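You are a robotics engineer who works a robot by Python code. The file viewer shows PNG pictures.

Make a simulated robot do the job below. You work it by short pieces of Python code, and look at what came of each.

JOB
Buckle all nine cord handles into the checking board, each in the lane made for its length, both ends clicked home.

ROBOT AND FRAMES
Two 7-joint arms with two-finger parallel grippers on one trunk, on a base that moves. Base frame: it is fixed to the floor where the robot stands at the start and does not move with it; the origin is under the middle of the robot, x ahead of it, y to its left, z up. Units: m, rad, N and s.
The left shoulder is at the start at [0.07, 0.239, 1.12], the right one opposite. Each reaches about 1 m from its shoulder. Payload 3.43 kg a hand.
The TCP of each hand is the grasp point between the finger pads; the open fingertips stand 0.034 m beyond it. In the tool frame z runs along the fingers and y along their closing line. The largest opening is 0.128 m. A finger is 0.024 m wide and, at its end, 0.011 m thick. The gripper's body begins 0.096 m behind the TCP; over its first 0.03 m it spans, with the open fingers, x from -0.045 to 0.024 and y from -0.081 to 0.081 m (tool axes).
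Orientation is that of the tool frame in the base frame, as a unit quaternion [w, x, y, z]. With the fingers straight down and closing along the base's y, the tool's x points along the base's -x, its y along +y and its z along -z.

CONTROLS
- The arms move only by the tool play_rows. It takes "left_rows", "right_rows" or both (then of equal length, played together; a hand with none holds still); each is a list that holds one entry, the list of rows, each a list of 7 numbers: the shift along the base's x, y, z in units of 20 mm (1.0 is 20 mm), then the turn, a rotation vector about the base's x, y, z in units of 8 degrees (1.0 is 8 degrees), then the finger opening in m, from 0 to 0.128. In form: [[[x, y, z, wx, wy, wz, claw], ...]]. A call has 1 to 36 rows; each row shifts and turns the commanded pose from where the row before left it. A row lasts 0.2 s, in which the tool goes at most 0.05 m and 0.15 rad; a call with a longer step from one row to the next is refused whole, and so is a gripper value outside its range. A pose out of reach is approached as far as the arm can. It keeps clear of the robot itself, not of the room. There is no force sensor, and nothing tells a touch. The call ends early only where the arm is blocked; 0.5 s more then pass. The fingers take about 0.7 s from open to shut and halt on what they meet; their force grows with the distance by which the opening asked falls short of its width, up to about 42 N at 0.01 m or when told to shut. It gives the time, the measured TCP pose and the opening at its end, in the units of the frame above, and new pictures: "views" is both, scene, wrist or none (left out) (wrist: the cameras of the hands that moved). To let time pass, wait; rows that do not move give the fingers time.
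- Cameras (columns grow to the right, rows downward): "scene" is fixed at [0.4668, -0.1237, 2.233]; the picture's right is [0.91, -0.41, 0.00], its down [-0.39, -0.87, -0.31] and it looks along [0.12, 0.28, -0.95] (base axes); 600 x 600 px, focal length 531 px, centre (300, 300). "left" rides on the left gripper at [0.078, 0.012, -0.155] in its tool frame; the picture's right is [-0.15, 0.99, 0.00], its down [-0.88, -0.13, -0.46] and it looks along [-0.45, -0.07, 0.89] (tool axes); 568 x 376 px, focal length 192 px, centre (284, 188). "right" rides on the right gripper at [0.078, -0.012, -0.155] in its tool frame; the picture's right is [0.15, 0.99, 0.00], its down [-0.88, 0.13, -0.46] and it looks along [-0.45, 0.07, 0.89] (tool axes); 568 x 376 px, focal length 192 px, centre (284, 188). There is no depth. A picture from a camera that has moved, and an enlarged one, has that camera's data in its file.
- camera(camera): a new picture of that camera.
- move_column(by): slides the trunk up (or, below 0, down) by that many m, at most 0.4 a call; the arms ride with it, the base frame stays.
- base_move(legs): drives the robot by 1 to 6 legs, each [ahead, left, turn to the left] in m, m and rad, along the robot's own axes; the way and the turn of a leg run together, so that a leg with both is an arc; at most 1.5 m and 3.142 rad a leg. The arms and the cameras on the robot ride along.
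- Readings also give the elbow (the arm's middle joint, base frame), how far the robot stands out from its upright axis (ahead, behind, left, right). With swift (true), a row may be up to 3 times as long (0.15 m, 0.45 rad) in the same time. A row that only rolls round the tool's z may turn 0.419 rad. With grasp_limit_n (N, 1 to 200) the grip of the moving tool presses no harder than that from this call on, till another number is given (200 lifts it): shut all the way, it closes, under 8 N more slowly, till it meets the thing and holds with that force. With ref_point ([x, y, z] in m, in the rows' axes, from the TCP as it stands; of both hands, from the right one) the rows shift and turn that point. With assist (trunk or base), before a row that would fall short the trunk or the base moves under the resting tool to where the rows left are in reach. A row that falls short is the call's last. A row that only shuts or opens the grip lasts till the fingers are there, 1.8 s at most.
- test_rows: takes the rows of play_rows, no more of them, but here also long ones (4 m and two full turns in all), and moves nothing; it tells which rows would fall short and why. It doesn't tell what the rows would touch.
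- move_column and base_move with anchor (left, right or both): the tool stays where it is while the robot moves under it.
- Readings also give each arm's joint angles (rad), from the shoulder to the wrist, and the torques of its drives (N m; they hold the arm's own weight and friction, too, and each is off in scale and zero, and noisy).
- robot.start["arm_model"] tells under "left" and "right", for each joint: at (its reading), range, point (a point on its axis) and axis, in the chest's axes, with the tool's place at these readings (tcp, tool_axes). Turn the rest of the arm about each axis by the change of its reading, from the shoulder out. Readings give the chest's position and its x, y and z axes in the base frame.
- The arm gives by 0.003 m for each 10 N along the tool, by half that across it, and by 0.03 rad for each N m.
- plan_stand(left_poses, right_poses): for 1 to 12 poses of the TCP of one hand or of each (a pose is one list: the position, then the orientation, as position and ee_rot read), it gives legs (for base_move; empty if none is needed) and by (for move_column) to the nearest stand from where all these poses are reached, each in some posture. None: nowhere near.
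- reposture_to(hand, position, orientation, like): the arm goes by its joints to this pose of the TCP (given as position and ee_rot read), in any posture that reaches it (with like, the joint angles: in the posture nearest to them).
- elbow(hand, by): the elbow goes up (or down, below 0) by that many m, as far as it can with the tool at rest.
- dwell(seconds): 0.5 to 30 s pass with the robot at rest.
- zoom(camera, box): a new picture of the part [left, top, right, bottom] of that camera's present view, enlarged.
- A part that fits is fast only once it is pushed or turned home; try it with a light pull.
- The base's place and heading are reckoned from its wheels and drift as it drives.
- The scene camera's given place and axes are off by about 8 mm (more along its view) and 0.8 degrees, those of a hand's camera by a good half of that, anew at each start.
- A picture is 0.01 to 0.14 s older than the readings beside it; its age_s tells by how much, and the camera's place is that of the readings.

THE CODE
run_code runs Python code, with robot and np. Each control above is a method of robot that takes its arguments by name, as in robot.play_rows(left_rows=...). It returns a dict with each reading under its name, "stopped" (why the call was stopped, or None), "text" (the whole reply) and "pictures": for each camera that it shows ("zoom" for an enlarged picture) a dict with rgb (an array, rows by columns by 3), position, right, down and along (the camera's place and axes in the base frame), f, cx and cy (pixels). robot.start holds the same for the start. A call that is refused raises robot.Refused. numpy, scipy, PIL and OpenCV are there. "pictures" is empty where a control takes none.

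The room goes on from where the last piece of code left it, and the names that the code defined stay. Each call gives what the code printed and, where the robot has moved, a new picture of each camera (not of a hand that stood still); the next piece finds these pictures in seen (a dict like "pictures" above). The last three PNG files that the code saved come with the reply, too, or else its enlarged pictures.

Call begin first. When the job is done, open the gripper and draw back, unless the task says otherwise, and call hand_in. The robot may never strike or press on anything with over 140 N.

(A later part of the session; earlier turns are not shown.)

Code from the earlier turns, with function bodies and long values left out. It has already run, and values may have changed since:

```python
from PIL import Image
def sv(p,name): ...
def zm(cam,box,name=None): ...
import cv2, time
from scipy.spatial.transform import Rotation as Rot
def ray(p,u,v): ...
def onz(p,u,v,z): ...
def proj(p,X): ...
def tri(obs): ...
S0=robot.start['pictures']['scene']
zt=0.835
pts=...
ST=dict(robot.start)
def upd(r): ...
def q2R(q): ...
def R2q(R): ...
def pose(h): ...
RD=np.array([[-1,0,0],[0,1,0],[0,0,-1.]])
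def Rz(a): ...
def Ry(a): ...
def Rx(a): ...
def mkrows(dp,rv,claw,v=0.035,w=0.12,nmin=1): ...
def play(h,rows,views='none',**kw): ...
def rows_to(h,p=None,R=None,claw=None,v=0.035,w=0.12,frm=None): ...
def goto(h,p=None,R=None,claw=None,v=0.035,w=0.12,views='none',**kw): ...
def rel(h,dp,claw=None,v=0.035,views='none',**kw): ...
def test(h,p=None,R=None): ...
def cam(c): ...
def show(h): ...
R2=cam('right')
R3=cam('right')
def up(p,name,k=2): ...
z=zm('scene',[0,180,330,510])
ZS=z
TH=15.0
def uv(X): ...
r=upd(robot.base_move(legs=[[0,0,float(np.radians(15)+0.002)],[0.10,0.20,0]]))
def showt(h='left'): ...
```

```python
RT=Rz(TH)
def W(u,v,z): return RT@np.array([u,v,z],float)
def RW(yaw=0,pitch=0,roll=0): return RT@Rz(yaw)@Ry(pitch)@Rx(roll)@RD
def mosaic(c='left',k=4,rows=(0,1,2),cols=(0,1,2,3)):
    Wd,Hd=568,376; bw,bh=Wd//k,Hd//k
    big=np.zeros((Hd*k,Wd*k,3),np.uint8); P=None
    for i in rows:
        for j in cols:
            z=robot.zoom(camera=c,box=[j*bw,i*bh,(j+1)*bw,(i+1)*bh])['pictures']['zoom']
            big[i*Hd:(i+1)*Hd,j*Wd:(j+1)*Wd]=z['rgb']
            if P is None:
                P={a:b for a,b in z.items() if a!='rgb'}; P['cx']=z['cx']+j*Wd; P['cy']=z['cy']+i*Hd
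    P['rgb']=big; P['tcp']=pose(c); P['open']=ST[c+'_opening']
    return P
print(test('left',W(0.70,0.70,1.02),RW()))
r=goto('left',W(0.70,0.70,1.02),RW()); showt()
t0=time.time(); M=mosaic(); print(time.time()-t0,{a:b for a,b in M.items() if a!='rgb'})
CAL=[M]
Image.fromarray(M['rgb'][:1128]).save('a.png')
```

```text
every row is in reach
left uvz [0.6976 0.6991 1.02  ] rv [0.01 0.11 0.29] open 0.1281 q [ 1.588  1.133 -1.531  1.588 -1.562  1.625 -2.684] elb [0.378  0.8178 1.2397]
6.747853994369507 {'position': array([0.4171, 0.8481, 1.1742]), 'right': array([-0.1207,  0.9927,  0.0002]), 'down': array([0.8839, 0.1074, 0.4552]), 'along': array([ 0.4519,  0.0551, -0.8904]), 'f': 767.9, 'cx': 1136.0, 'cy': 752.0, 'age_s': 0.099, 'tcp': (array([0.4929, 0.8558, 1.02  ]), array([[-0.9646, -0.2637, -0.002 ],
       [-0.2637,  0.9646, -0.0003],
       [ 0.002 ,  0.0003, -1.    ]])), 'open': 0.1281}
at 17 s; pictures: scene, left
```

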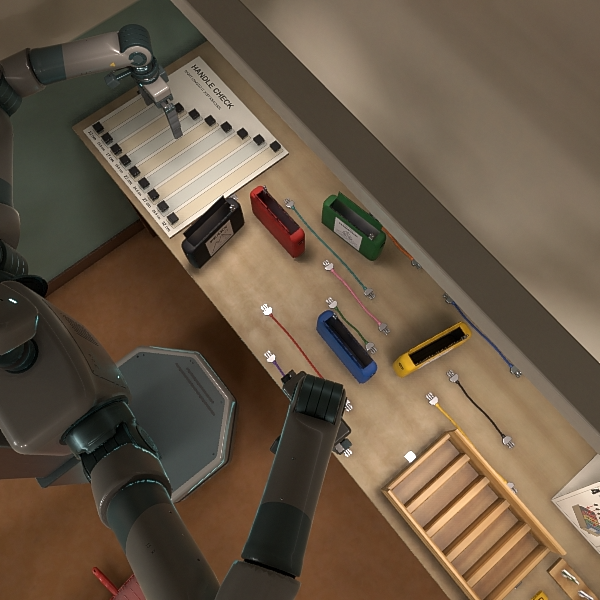

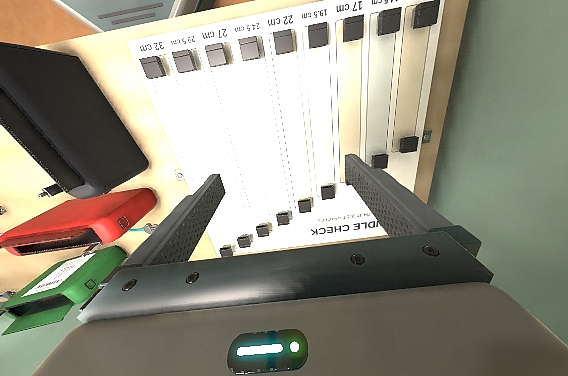

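View /workdir/runs/start0/a.png

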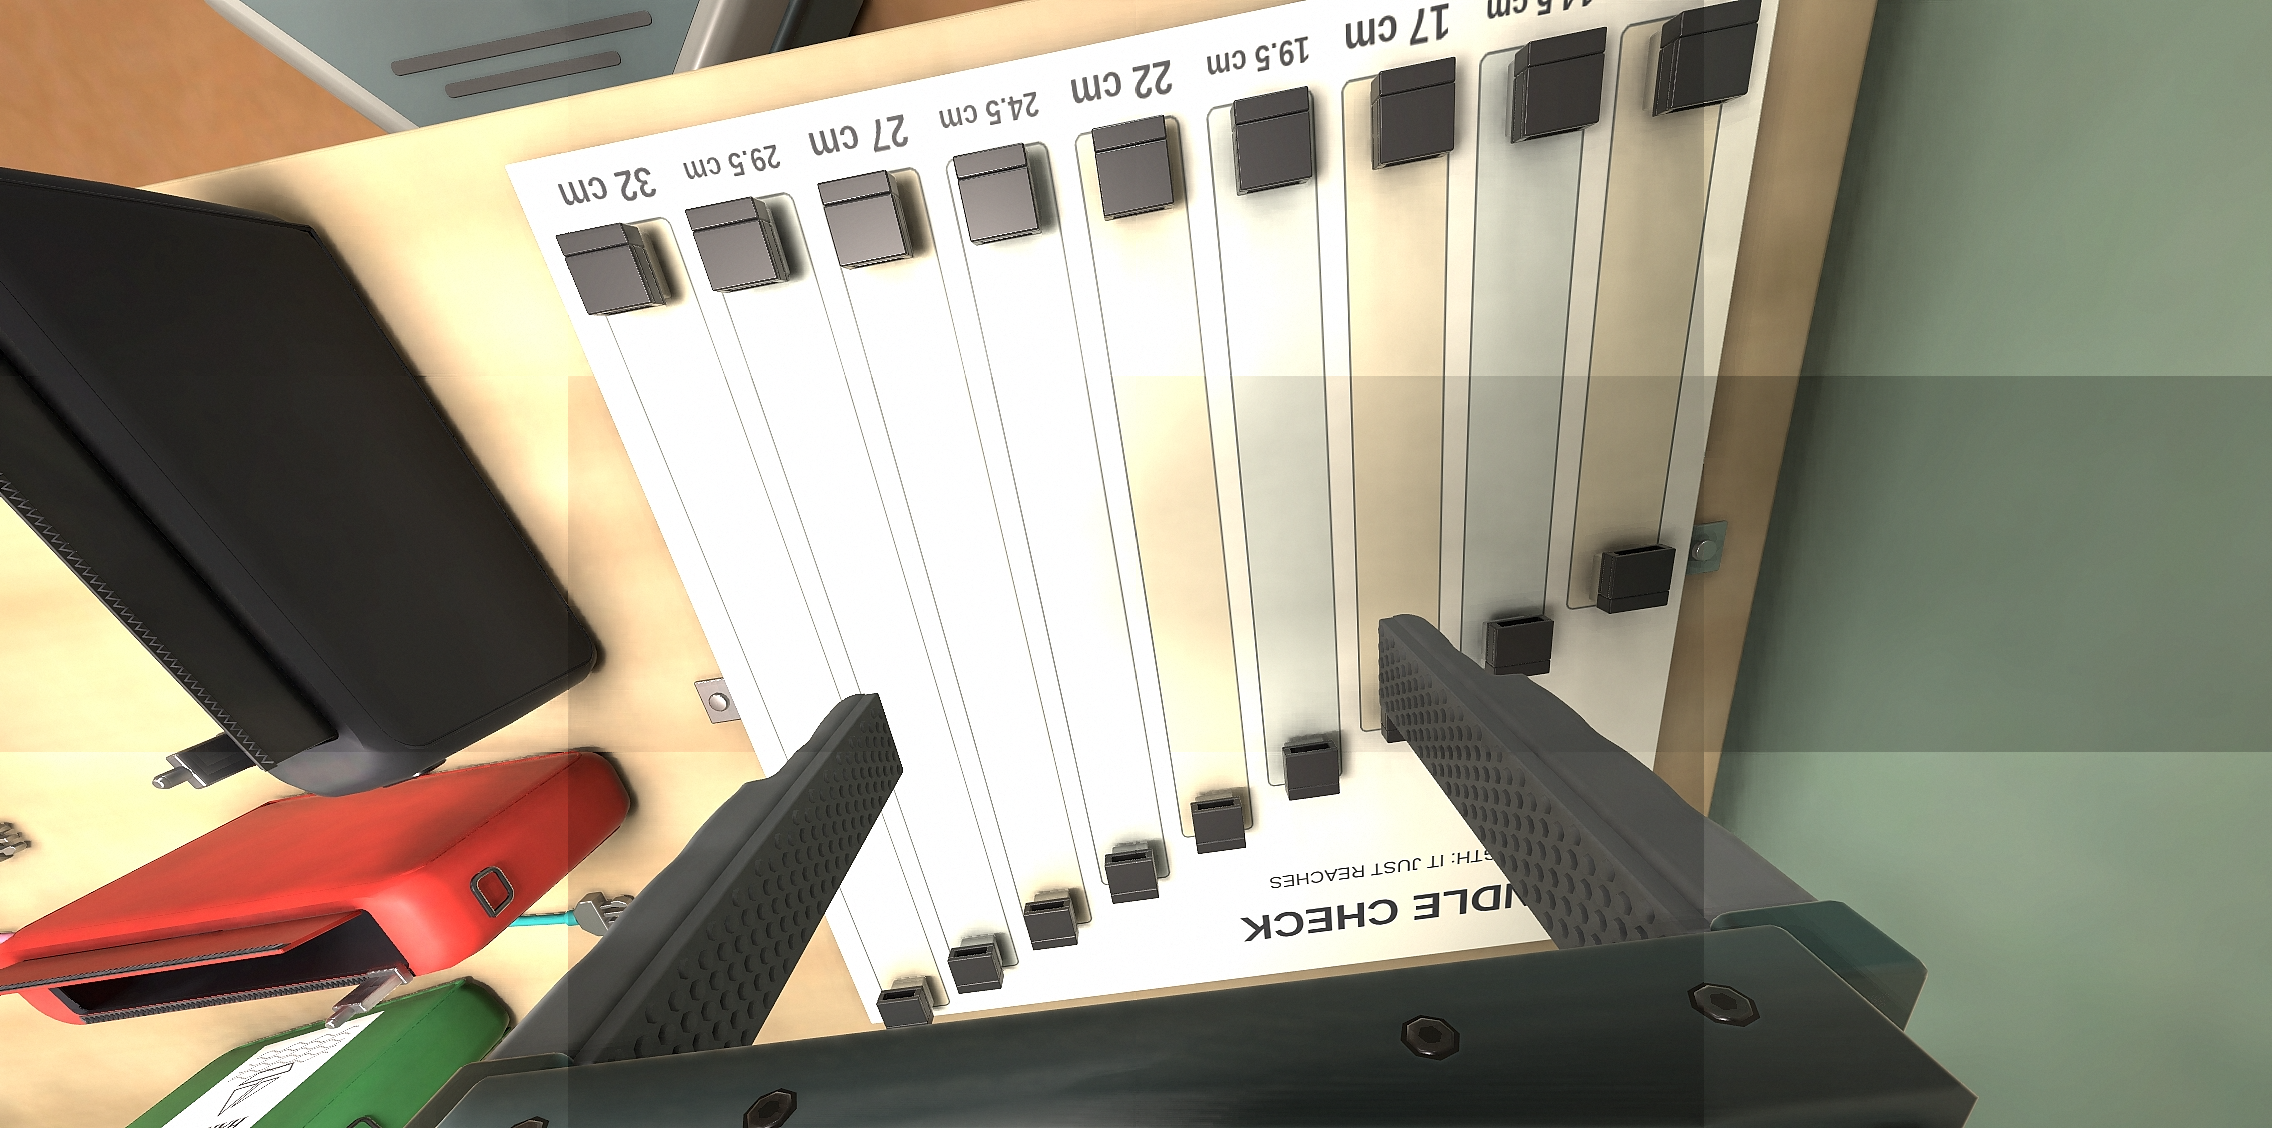

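```python
def yaw_now(h='left'):
    R=Rz(-TH)@pose(h)[1]@RD.T
    return np.degrees(np.arctan2(R[1,0],R[0,0]))
def sgo(p,R,h='left',chunk=6,claw=None,v=0.03,vmax=0.925):
    rows=rows_to(h,p,R,claw,v=v)
    for i in range(0,len(rows),chunk):
        r=play(h,rows[i:i+chunk])
        if 'out of reach' in r['text'] or r['stopped']:
            print('!!',[l for l in r['text'].split('\n') if 'reach' in l],r['stopped']); return False
        if uv(ST['left_elbow'])[1]>vmax:
            print('!! elbow',uv(ST['left_elbow'])); return False
    return True
for (p,a) in [((0.62,0.72,1.0),(0,0,0)),((0.64,0.68,1.03),(45,0,0)),((0.72,0.70,1.03),(90,0,0)),((0.66,0.72,1.02),(135,0,0)),((0.64,0.72,1.0),(180,0,0))]:
    if not sgo(W(*p),RW(*a)): break
    showt(); CAL.append(mosaic())
Image.fromarray(CAL[-1]['rgb'][:1128]).resize((1136,564),Image.LANCZOS).save('a.png')
```

```text
left uvz [0.622  0.7199 1.001 ] rv [ 0.11 -0.01 -0.18] open 0.1281 q [ 1.538  1.319 -1.522  1.813 -1.576  1.587 -2.656] elb [0.306  0.8499 1.2321]
left uvz [0.6389 0.6801 1.0305] rv [-0.16 -0.33 44.75] open 0.1281 q [ 1.562  1.244 -1.482  1.831 -1.557  1.641 -1.777] elb [0.3365 0.8365 1.243 ]
left uvz [0.7213 0.6991 1.0298] rv [ 0.03  0.25 90.27] open 0.1281 q [ 1.569  1.082 -1.487  1.506 -1.576  1.651 -1.148] elb [0.3964 0.8069 1.2415]
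left uvz [0.659  0.7208 1.0187] rv [ -0.14   0.02 134.73] open 0.1281 q [ 1.532  1.236 -1.478  1.691 -1.58   1.625 -0.342] elb [0.3411 0.8354 1.24  ]
left uvz [0.6408 0.7197 1.0021] rv [  -0.15    0.2  -179.94] open 0.1281 q [ 1.475  1.276 -1.459  1.756 -1.599  1.595  0.475] elb [0.3248 0.8429 1.2318]
at 28 s; pictures: scene, left, a.png
```

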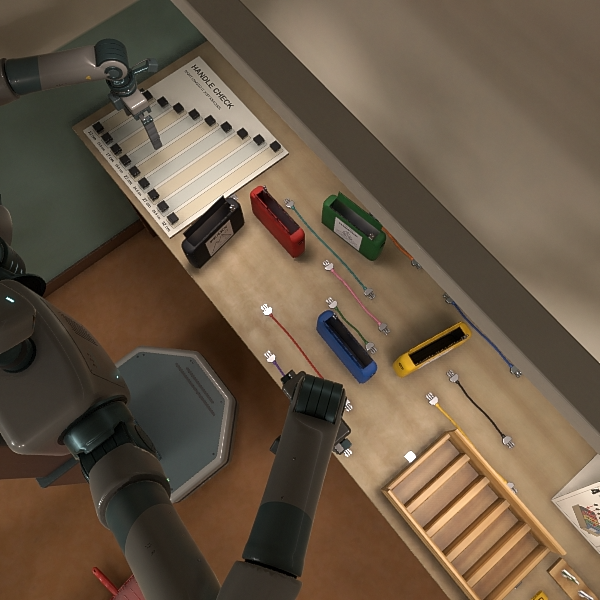

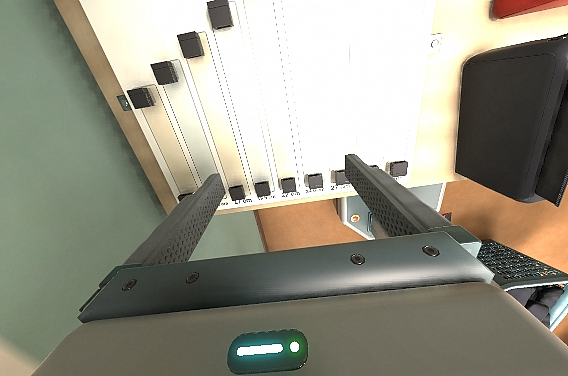

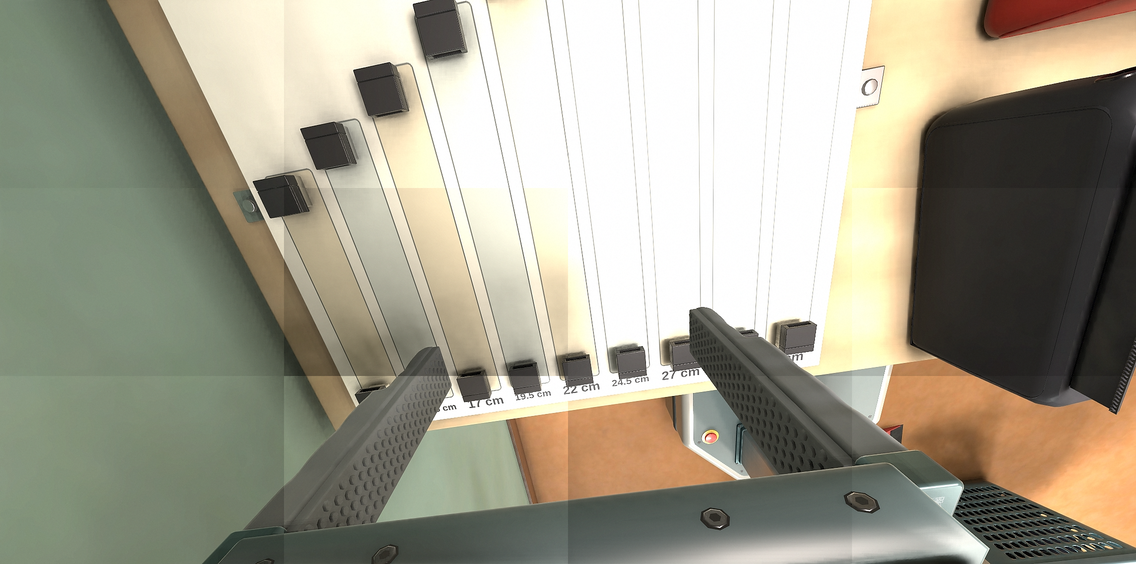

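```python
for (p,a) in [((0.68,0.70,1.0),(180,25,0)),((0.64,0.70,1.0),(180,-20,0)),((0.66,0.72,1.01),(90,-25,0)),((0.68,0.68,1.02),(90,10,20)),((0.74,0.72,1.02),(20,-25,0)),((0.62,0.68,1.02),(20,20,0)),((0.78,0.72,1.0),(10,0,0))]:
    if not sgo(W(*p),RW(*a)): break
    showt(); CAL.append(mosaic())
def rect(P,z,u0,u1,v0,v1,res=0.0005):
    # top view: image right = -v, image up = +u
    us=np.arange(u1,u0,-res); vs=np.arange(v1,v0,-res)
    U,V=np.meshgrid(us,vs,indexing='ij')
    X=np.stack([U.ravel(),V.ravel(),np.full(U.size,z)],1)@RT.T
    d=X-P['position']; w=d@P['along']; w=np.where(w<0.01,np.nan,w)
    mx=(P['cx']+P['f']*(d@P['right'])/w-0.5).reshape(U.shape).astype(np.float32)
    my=(P['cy']+P['f']*(d@P['down'])/w-0.5).reshape(U.shape).astype(np.float32)
    mx=np.nan_to_num(mx,nan=-10);my=np.nan_to_num(my,nan=-10)
    return cv2.remap(P['rgb'],mx,my,cv2.INTER_LINEAR),mx,my
ims=[rect(P,0.84,0.48,1.02,0.44,1.0,0.0015)[0] for P in CAL]
while len(ims)%5: ims.append(np.zeros_like(ims[0]))
Image.fromarray(np.vstack([np.hstack(ims[i:i+5]) for i in range(0,len(ims),5)])).save('big.png')
print(len(CAL))
```

```text
left uvz [0.6798 0.7001 0.9991] rv [  38.69    0.17 -175.73] open 0.1281 q [ 1.381  1.382 -1.429  1.97  -1.876  1.185  0.637] elb [0.2785 0.8583 1.2268]
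left uvz [0.6396 0.7004 0.9996] rv [ 30.84  -0.07 177.27] open 0.1281 q [ 1.524  1.087 -1.548  1.513 -1.45   1.862  0.436] elb [0.3951 0.8066 1.233 ]
left uvz [0.6594 0.7199 1.0091] rv [ 19.8  -19.4   88.34] open 0.1281 q [ 1.648  1.122 -1.726  1.845 -1.894  1.766 -0.873] elb [0.3805 0.8169 1.2593]
left uvz [0.6798 0.6795 1.0214] rv [ 8.05 23.1  87.12] open 0.1281 q [ 1.576  1.004 -1.587  1.311 -1.299  1.841 -1.264] elb [0.4277 0.7859 1.2447]
left uvz [0.7401 0.7206 1.0186] rv [  4.26 -24.55  19.59] open 0.1281 q [ 1.607  1.232 -1.625  1.789 -1.913  1.283 -2.185] elb [0.342  0.8367 1.2428]
left uvz [0.6205 0.6804 1.0197] rv [-3.36 19.71 19.9 ] open 0.1281 q [ 1.644  1.148 -1.658  1.588 -1.293  1.792 -2.332] elb [0.3727 0.8213 1.2486]
left uvz [0.7803 0.7211 0.9999] rv [-0.07  0.36  9.96] open 0.1281 q [ 1.599  0.951 -1.623  1.206 -1.543  1.552 -2.719] elb [0.4446 0.7716 1.2455]
13
at 48 s; pictures: scene, left, big.png
```

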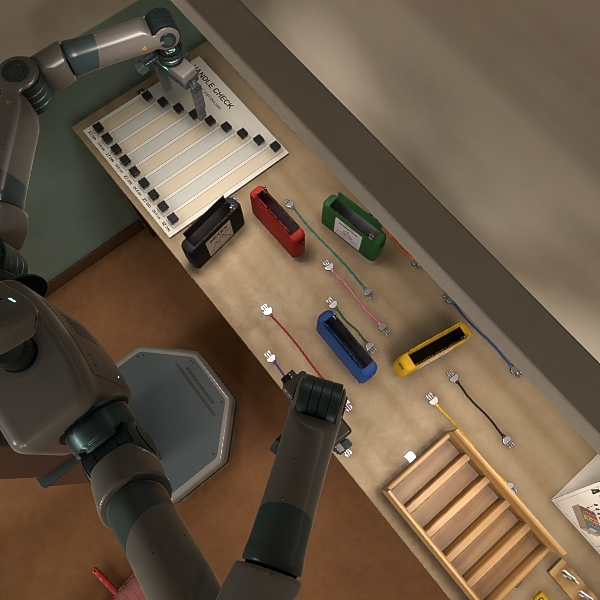

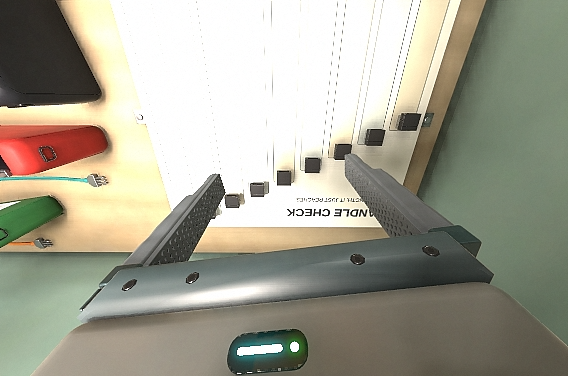

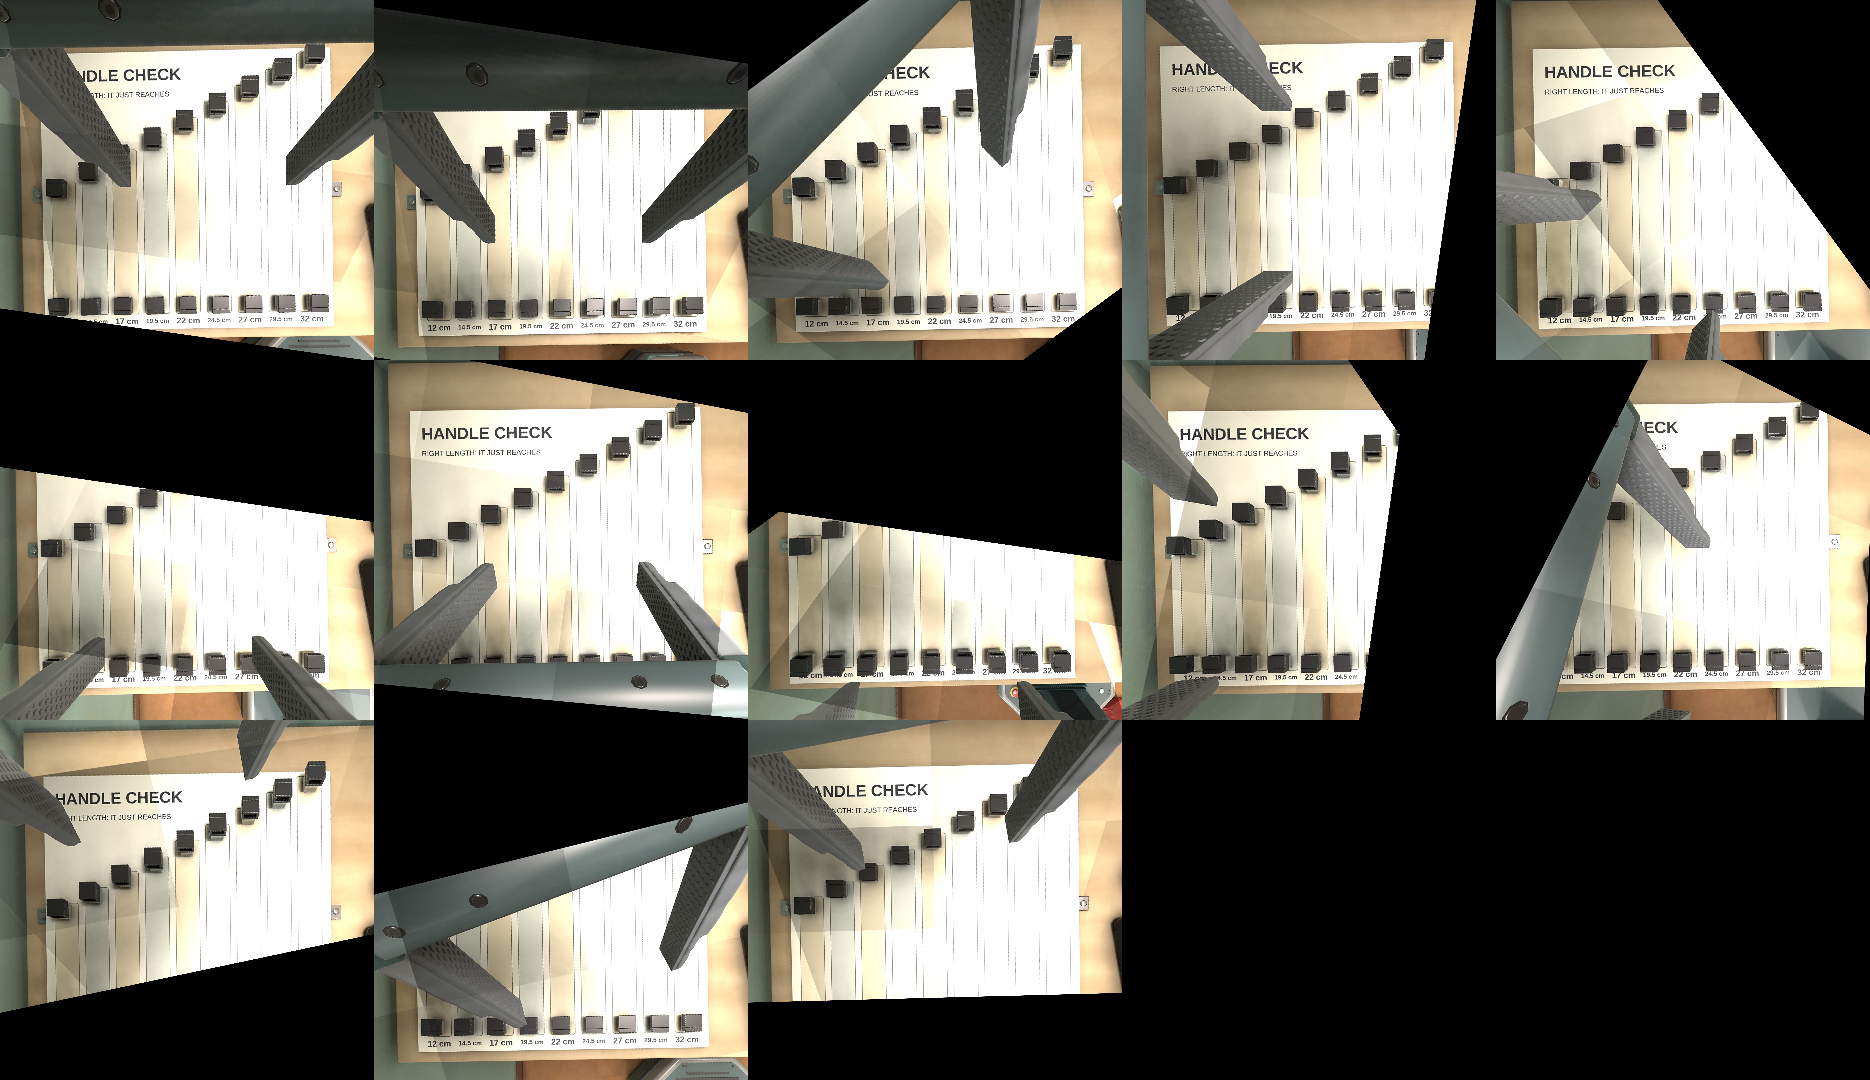

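View /workdir/runs/start0/big.png

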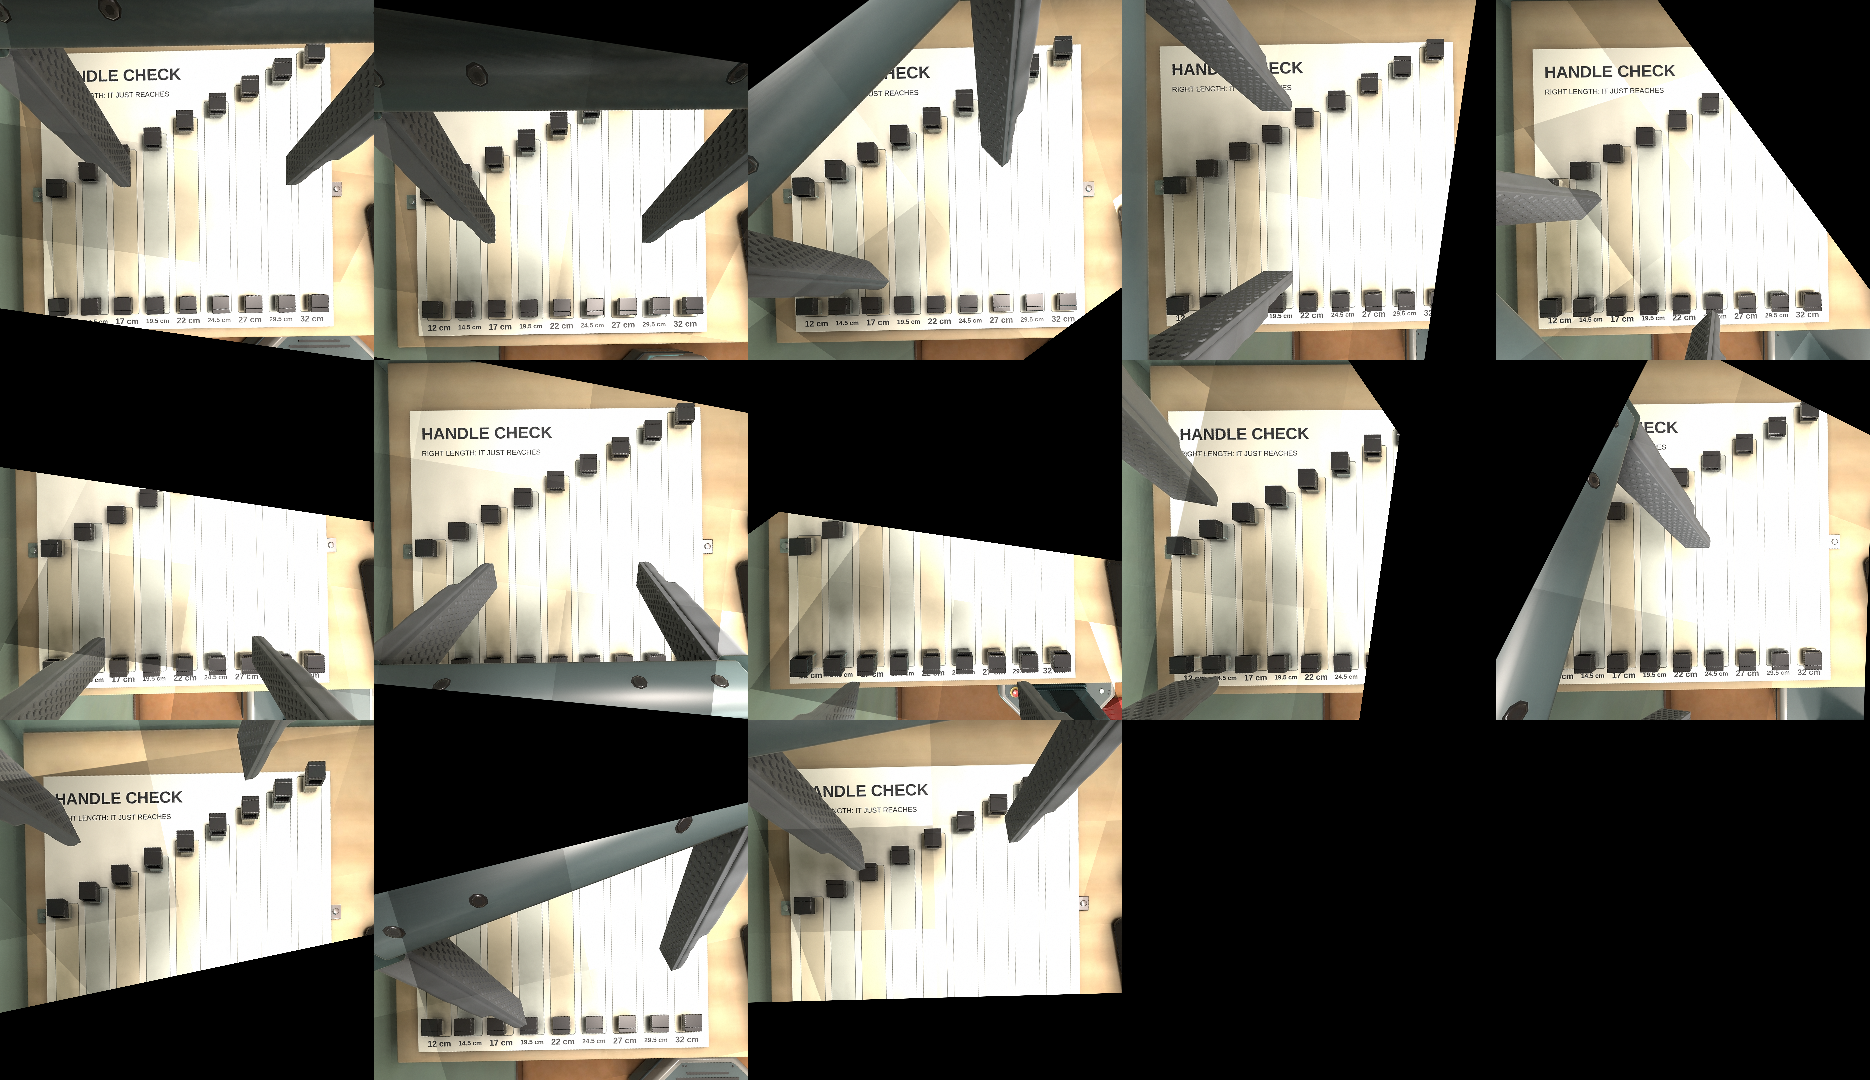

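```python
from scipy.optimize import least_squares
def Rc(P):
    M=np.stack([P['right'],P['down'],P['along']],1); U,s,Vt=np.linalg.svd(M); return U@Vt
def corr(P,x):
    R=Rc(P); Q=dict(P); Q['position']=P['position']+R@x[:3]; R2=R@Rot.from_rotvec(x[3:6]).as_matrix()
    Q['right'],Q['down'],Q['along']=R2[:,0],R2[:,1],R2[:,2]; return Q
def gray(a): return cv2.cvtColor(a,cv2.COLOR_RGB2GRAY).astype(np.float32)
def subpix(m):
    i,j=np.unravel_index(np.argmax(m),m.shape); s=m[i,j]
    if i in(0,m.shape[0]-1) or j in(0,m.shape[1]-1): return None
    di=0.5*(m[i-1,j]-m[i+1,j])/(m[i-1,j]-2*s+m[i+1,j]); dj=0.5*(m[i,j-1]-m[i,j+1])/(m[i,j-1]-2*s+m[i,j+1])
    return i+di,j+dj,s
def patch(P,z,u,v,hu,hv,res=0.0004):
    nu,nv=int(round(hu/res)),int(round(hv/res))
    return cv2.GaussianBlur(gray(rect(P,z,u-(nu+0.5)*res,u+nu*res,v-(nv+0.5)*res,v+nv*res,res)[0]),(0,0),0.9)
def match(P,z,u,v,T,hu,hv,s,res=0.0004):
    I=patch(P,z,u,v,hu+s,hv+s,res); m=cv2.matchTemplate(I,T,cv2.TM_CCOEFF_NORMED); r=subpix(m)
    if r is None: return None
    return u-(r[0]-(m.shape[0]-1)/2)*res,v-(r[1]-(m.shape[1]-1)/2)*res,r[2]
# anchors: (ref view,u,v,hu,hv)
def px2uv(x,y): return 1.02-y*0.0015,1.0-x*0.0015
anch=[]
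for x,y in [(439,327),(470,327),(501,327),(531,327),(562,326),(593,326),(624,325),(654,324),(686,324)]:
    anch.append((1,*px2uv(x-374,y),0.0064,0.018))
for x in range(435,545,18): anch.append((6,*px2uv(x-374,433-360),0.012,0.014))
for x in range(435,535,18): anch.append((6,*px2uv(x-374,453-360),0.008,0.014))
anch.append((6,*px2uv(707-374,546-360),0.010,0.006))
x=np.zeros(6); zb=0.84; A=np.array([[a[1],a[2]] for a in anch])
for it,s in enumerate([0.014,0.006,0.003]):
    obs=[]
    C=[corr(P,x) for P in CAL]
    for k,a in enumerate(anch):
        if it==0: pass
        u,v=A[k] if it else a[1:3]
        T=patch(C[a[0]],zb,u,v,a[3],a[4])
        for i,P in enumerate(C):
            r=match(P,zb,u,v,T,a[3],a[4],s)
            if r and r[2]>0.82: obs.append((i,k,*proj(P,W(r[0],r[1],zb))))
    def res(y):
        C=[corr(P,y[:6]) for P in CAL]; AA=y[7:].reshape(-1,2)
        return np.concatenate([proj(C[i],W(*AA[k],y[6]))-[a,b] for i,k,a,b in obs])
    s_=least_squares(res,np.r_[x,zb,A.ravel()],loss='soft_l1',f_scale=2.0,x_scale=1e-3)
    x=s_.x[:6];zb=s_.x[6];A=s_.x[7:].reshape(-1,2); e=res(s_.x).reshape(-1,2)
    print(len(obs),'t mm',x[:3]*1000,'r deg',np.degrees(x[3:]),'zb',zb,'rms',np.sqrt((e**2).sum(1).mean()),np.median(np.linalg.norm(e,axis=1)))
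for i in range(len(CAL)):
    ee=e[[o[0]==i for o in obs]]; print(i,len(ee),ee.mean(0) if len(ee) else'',ee.std(0) if len(ee) else '')
```

```text
125 t mm [ 3.2661 -1.3329 -0.1722] r deg [ 0.1353 -0.068   0.2487] zb 0.8096654163918562 rms 14.687663830557337 2.590395675107739
130 t mm [2.4854 0.5172 0.0569] r deg [0.3955 0.0891 0.2269] zb 0.8090049149847848 rms 3.0140218660225293 2.343393373378119
89 t mm [ 1.3686  0.7955 -0.2507] r deg [0.3592 0.2563 0.1483] zb 0.8094906406243574 rms 2.1632550432269753 1.2557068540431313
0 12 [-0.3162  0.2424] [0.3313 1.2042]
1 9 [2.4679 2.541 ] [1.1746 0.3972]
2 13 [ 0.7932 -2.4727] [1.7216 1.024 ]
3 0  
4 1 [-5.1829 -1.4288] [0. 0.]
5 1 [ 0.6204 -1.7636] [0. 0.]
6 14 [-0.2291  0.4675] [0.6358 0.4157]
7 0  
8 17 [-0.4238  0.2331] [0.7957 0.2499]
9 2 [-1.899   0.0371] [2.1544 1.0946]
10 0  
11 9 [-1.9911 -0.6867] [0.2181 0.3777]
12 11 [0.3592 0.0053] [0.5539 0.5939]
at 48 s; pictures: none, as the robot has not moved
```

```python
for it,s in enumerate([0.012,0.010,0.008]):
    obs=[]
    C=[corr(P,x) for P in CAL]
    for k,a in enumerate(anch):
        u,v=A[k]
        T=patch(C[a[0]],zb,u,v,a[3],a[4])
        for i,P in enumerate(C):
            r=match(P,zb,u,v,T,a[3],a[4],s)
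            if r and r[2]>0.8: obs.append((i,k,*proj(P,W(r[0],r[1],zb))))
    s_=least_squares(res,np.r_[x,zb,A.ravel()],loss='soft_l1',f_scale=2.0,x_scale=1e-3)
    x=s_.x[:6];zb=s_.x[6];A=s_.x[7:].reshape(-1,2); e=res(s_.x).reshape(-1,2)
    print(len(obs),'t mm',x[:3]*1000,'r deg',np.degrees(x[3:]),'zb',zb,'rms',np.sqrt((e**2).sum(1).mean()),np.median(np.linalg.norm(e,axis=1)))
for i in range(len(CAL)):
    ee=e[[o[0]==i for o in obs]]; print(i,len(ee),ee.mean(0) if len(ee) else'',ee.std(0) if len(ee) else '')
print(A)
# nominal hand-eye consistency
for P in CAL[:6]:
    p,R=P['tcp']; print(R.T@(P['position']-p),np.degrees(Rot.from_matrix(R.T@Rc(P)).as_rotvec()))
```

```text
129 t mm [1.9734 1.185  0.469 ] r deg [0.4932 0.1606 0.2329] zb 0.8092494471419258 rms 8.742655876971472 2.5416053028865013
122 t mm [ 3.5652  1.2074 -0.0596] r deg [ 0.4544 -0.0341  0.2238] zb 0.8089625262972349 rms 3.858675577053207 2.3696607472687363
116 t mm [ 4.2944  1.486  -0.0909] r deg [ 0.483  -0.1194  0.2448] zb 0.8085458848092626 rms 2.855275321820777 2.328278420090948
0 15 [-0.2095  0.4331] [0.529  0.5041]
1 9 [2.4008 1.8913] [1.6198 0.3143]
2 14 [ 1.1637 -2.4406] [1.1858 1.2427]
3 5 [-2.0421 -2.3444] [0.3261 0.6868]
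4 12 [-2.9455 -1.8893] [0.3994 0.665 ]
5 1 [ 0.1515 -3.1612] [0. 0.]
6 14 [-0.0275  4.2362] [0.9465 1.9223]
7 0  
8 14 [1.8253 0.7054] [1.7304 0.405 ]
9 2 [-0.4552 -0.1432] [0.5167 2.1201]
10 11 [-0.058   0.8284] [0.6752 0.2161]
11 9 [-0.8705 -0.4839] [0.1543 0.2867]
12 10 [-0.0252 -1.0497] [0.9504 0.1457]
[[0.5317 0.9262]
 [0.5307 0.875 ]
 [0.5322 0.8239]
 [0.5332 0.7755]
 [0.5351 0.7253]
 [0.5345 0.6749]
 [0.5359 0.6226]
 [0.5385 0.5767]
 [0.537  0.5237]
 [0.9202 0.9252]
 [0.9216 0.8942]
 [0.9212 0.864 ]
 [0.9218 0.836 ]
 [0.9225 0.8075]
 [0.9234 0.7802]
 [0.9232 0.7525]
 [0.8899 0.9272]
 [0.8885 0.8961]
 [0.8906 0.8668]
 [0.8908 0.8365]
 [0.8919 0.8088]
 [0.8922 0.7801]
 [0.7447 0.4815]]
[ 0.0755  0.0126 -0.154 ] [-20.1312 -23.2834  96.3049]
[ 0.0779  0.012  -0.1542] [-19.8843 -23.2669  96.3614]
[ 0.0756  0.0113 -0.1539] [-20.05   -23.3498  96.267 ]
[ 0.0765  0.0107 -0.1542] [-20.1084 -23.2797  96.5194]
[ 0.0791  0.0114 -0.1554] [-20.196  -23.3547  96.4331]
[ 0.0773  0.0103 -0.1535] [-19.9341 -23.2517  96.3146]
at 48 s; pictures: none, as the robot has not moved
```

```python
P=CAL[-1]; print(P['tcp'][0],P['position'],P['along'])
for i in range(2):
    r=robot.camera(camera='left'); print(r['pictures']['left']['position'],r['pictures']['left']['along'],[k for k in r.keys()])
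r=upd(robot.dwell(seconds=0.5)); print(pose('left')[0],ST['left_ee_rot']); c=cam('left'); p,R=pose('left'); print(R.T@(c['position']-p))
for k in range(4):
    r=rel('left',[0,0,0.004*(-1)**k],views='wrist'); c=r['pictures']['left']; p,R=pose('left'); print('A',p,ST['left_ee_rot'],R.T@(c['position']-p),c['position'])
    c=cam('left'); print('B',c['position'],c['along'])
    r=upd(robot.dwell(seconds=1.0)); c=cam('left'); p,R=pose('left'); print('C',p,ST['left_ee_rot'],R.T@(c['position']-p),c['position'],c['along'])
```

```text
[0.5671 0.8985 0.9999] [0.4938 0.8776 1.1544] [ 0.4321  0.1268 -0.8929]
[0.4938 0.8776 1.1544] [ 0.4321  0.1268 -0.8929] ['stopped', 'text', 'taken', 'pictures']
[0.4938 0.8776 1.1544] [ 0.4321  0.1268 -0.8929] ['stopped', 'text', 'taken', 'pictures']
[0.5674 0.8984 0.9999] [-0.002, -0.216, 0.976, 0.001]
[ 0.0769  0.0123 -0.1547]
A [0.5673 0.8975 1.0034] [-0.001, -0.216, 0.976, 0.0] [ 0.0758  0.0126 -0.1546] [0.4936 0.877  1.1582]
B [0.4936 0.877  1.1582] [ 0.4335  0.1285 -0.8919]
C [0.5674 0.8974 1.0033] [-0.001, -0.216, 0.976, 0.0] [ 0.0758  0.0126 -0.1547] [0.4937 0.8769 1.1582] [ 0.4333  0.1282 -0.8921]
A [0.5671 0.8984 0.9996] [-0.001, -0.216, 0.976, 0.0] [ 0.0761  0.0114 -0.1545] [0.4936 0.8767 1.1543]
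B [0.4936 0.8767 1.1543] [ 0.4321  0.1281 -0.8927]
C [0.567  0.8985 0.9996] [-0.001, -0.216, 0.976, 0.0] [ 0.0761  0.0113 -0.1546] [0.4935 0.8767 1.1544] [ 0.4323  0.1284 -0.8926]
A [0.5667 0.8979 1.0045] [-0.001, -0.216, 0.976, 0.0] [ 0.0762  0.0114 -0.1538] [0.4931 0.8761 1.1585]
B [0.4931 0.8761 1.1585] [ 0.4359  0.1292 -0.8907]
C [0.5679 0.8981 1.0033] [-0.001, -0.216, 0.976, 0.0] [ 0.0774  0.0127 -0.1545] [0.4927 0.877  1.158 ] [ 0.4342  0.1284 -0.8916]
A [0.5668 0.8988 1.0014] [-0.001, -0.216, 0.976, 0.0] [ 0.0764  0.0103 -0.153 ] [0.4935 0.876  1.1546]
B [0.4935 0.876  1.1546] [ 0.4338  0.128  -0.8918]
C [0.5668 0.8989 1.0015] [-0.001, -0.216, 0.976, 0.0] [ 0.0765  0.0103 -0.1529] [0.4934 0.876  1.1546] [ 0.434   0.1282 -0.8917]
at 55 s; pictures: scene
```

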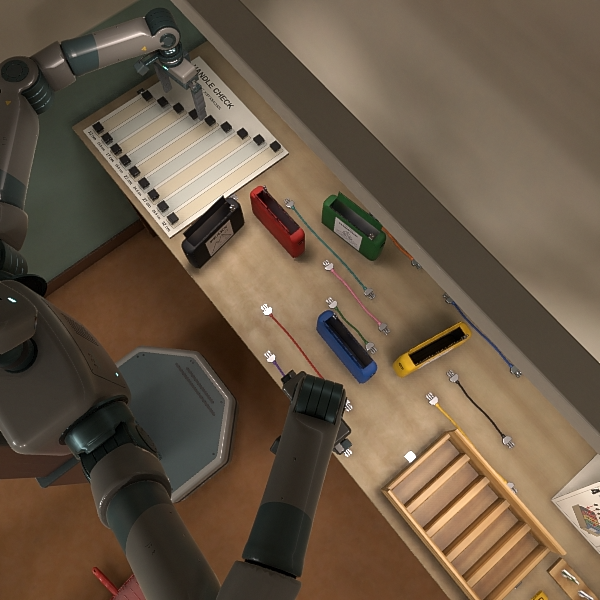

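```python
HE=x.copy()
ok=sgo(W(0.83,0.725,0.90),RW(0,-10,0)); showt()
CAL.append(mosaic())
P=corr(CAL[-1],HE)
def zat(X,k=6,c='left',name=None,he=None):
    P0=cam(c)
    if c=='left': P0=corr(P0,HE)
    a,b=proj(P0,X); H0,W0=P0['rgb'].shape[:2]; w,h=W0/k,H0/k
    l=np.clip(a-w/2,0,W0-w); t=np.clip(b-h/2,0,H0-h)
    z=robot.zoom(camera=c,box=[float(l),float(t),float(l+w),float(t+h)])['pictures']['zoom']
    if name: sv(z,name)
    return z
z=zat(W(0.845,0.725,0.825),6,name='a.png'); print(z['f'],z['cx'],z['cy'])
z=zat(W(0.82,0.775,0.825),6,name='b.png')
z=zat(W(0.87,0.675,0.825),6,name='c.png')
```

```text
left uvz [0.8311 0.7252 0.8991] rv [ -0.05 -10.06   0.11] open 0.1281 q [ 1.452  0.904 -1.667  1.11  -1.588  1.196 -2.929] elb [0.4577 0.7613 1.2012]
1152.7 300.2 344.1
at 57 s; pictures: scene, left, a.png, b.png, c.png
```

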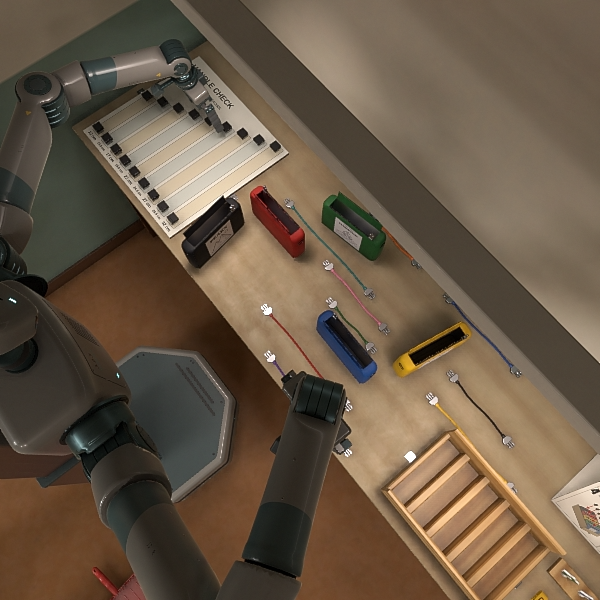

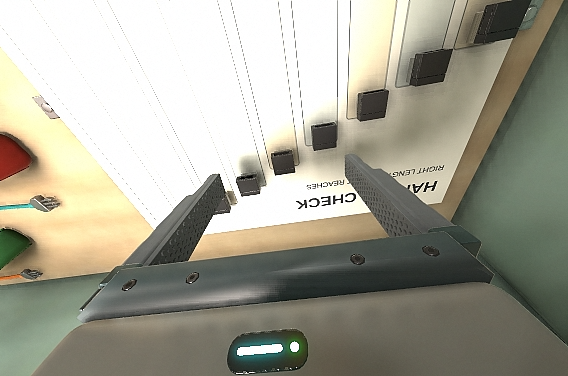

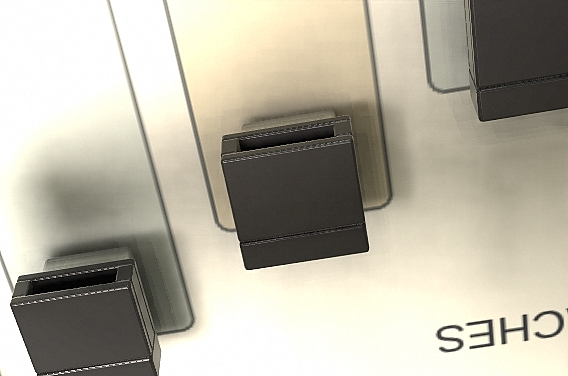

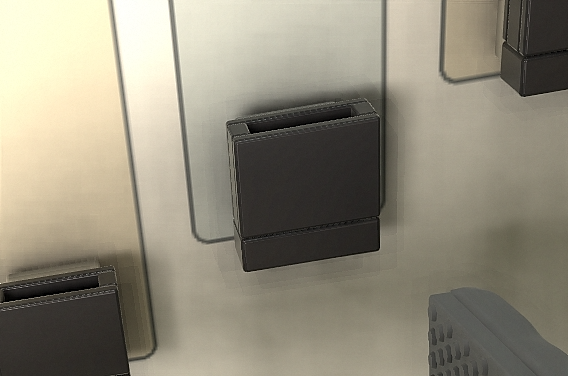

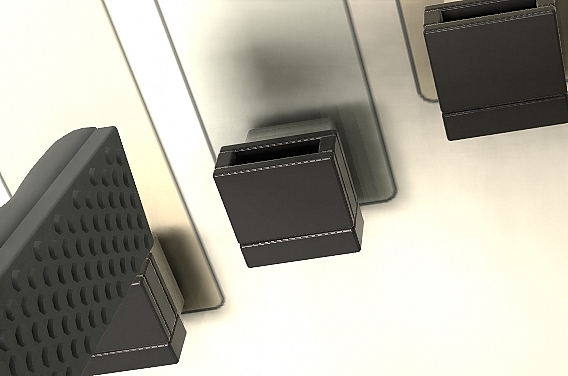

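```python
ok=sgo(W(0.86,0.725,0.91),RW(10,-40,0)); showt()
CAL.append(mosaic())
Z1=zat(W(0.83,0.725,0.825),6,name='a.png')
ok=sgo(W(0.80,0.78,0.93),RW(50,-35,0)); showt()
ok=ok and sgo(W(0.78,0.80,0.91),RW(75,-35,0)); showt()
CAL.append(mosaic())
Z2=zat(W(0.84,0.725,0.825),6,name='b.png')
Z3=zat(W(0.79,0.825,0.825),6,name='c.png')
```

```text
left uvz [0.8583 0.7252 0.9102] rv [  3.49 -39.92   9.56] open 0.1281 q [ 1.36   1.066 -1.649  1.48  -2.197  0.768 -2.25 ] elb [0.3987 0.8039 1.1866]
left uvz [0.8014 0.7794 0.9307] rv [ 15.06 -32.74  48.58] open 0.1281 q [ 1.377  1.056 -1.585  1.538 -2.283  1.295 -1.632] elb [0.4032 0.7985 1.1914]
left uvz [0.7778 0.7993 0.9088] rv [ 23.03 -29.86  72.33] open 0.1281 q [ 1.34   0.976 -1.569  1.41  -2.274  1.501 -1.307] elb [0.4298 0.7767 1.1744]
at 62 s; pictures: scene, left, a.png, b.png, c.png
```

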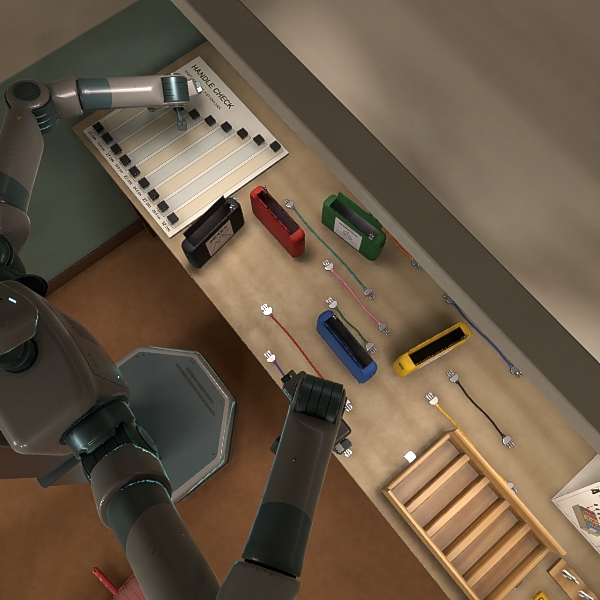

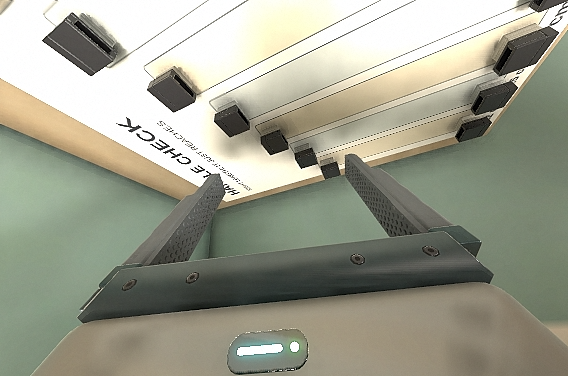

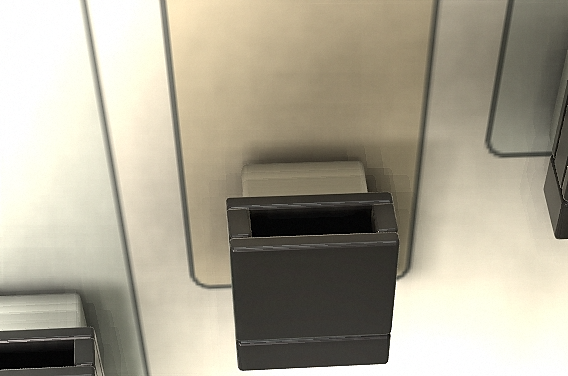

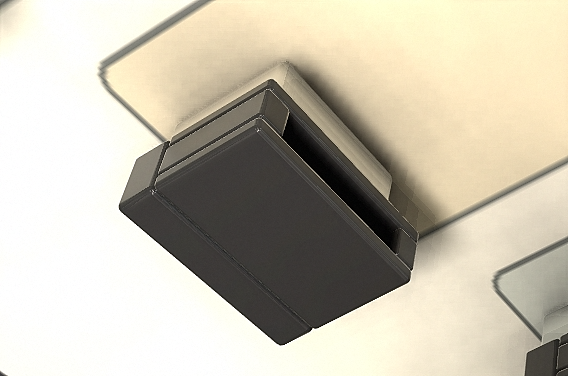

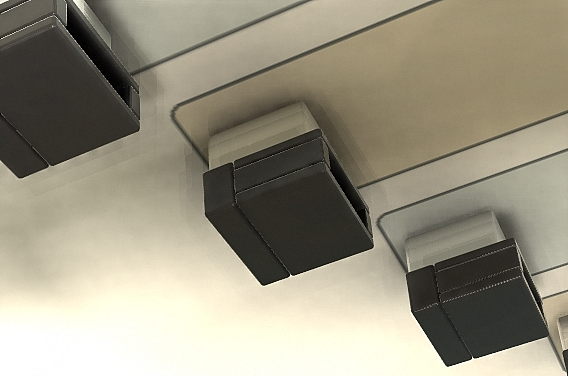

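```python
c1,c2=corr(Z1,HE),corr(Z2,HE)
for n,a,b in [('top mouth -v',(230,248),(258,124)),('top mouth +v',(399,240),(410,278)),('top rear +v',(388,363),(281,345)),('top rear -v',(239,371),(119,209)),
   ('bot mouth -v',(227,198),(273,80)),('bot mouth +v',(394,193),(418,235)),('slot top -v',(251,238),(282,137)),('slot top +v',(376,233),(396,256)),('slot bot -v',(249,210),(290,110)),('slot bot +v',(373,205),(400,228))]:
    X,e=tri([(c1,*a),(c2,*b)]); print(n,uv(X),e)
print(uv(onz(c1,175,100,zb)),uv(onz(c1,428,100,zb)),uv(onz(c1,210,287,zb)))
P=corr(CAL[1],HE)
im=rect(P,0.8365,0.52,0.62,0.66,0.80,0.0002)[0]; Image.fromarray(im).save('a.png')
```

```text
top mouth -v [0.8321 0.7151 0.8328] [0.0018, 0.0018]
top mouth +v [0.8324 0.7419 0.8318] [0.0017, 0.0017]
top rear +v [0.8588 0.7422 0.8323] [0.0017, 0.0017]
top rear -v [0.8585 0.7155 0.8332] [0.0017, 0.0017]
bot mouth -v [0.8324 0.7153 0.8218] [0.0016, 0.0016]
bot mouth +v [0.8332 0.7425 0.8203] [0.0017, 0.0017]
slot top -v [0.8322 0.7185 0.8306] [0.0018, 0.0018]
slot top +v [0.8317 0.7384 0.8312] [0.0015, 0.0015]
slot bot -v [0.8324 0.7185 0.8243] [0.0018, 0.0018]
slot bot +v [0.8325 0.7386 0.8239] [0.0016, 0.0016]
[0.8269 0.7088 0.8085] [0.8275 0.7497 0.8085] [0.8649 0.712  0.8085]
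at 62 s; pictures: a.png
```

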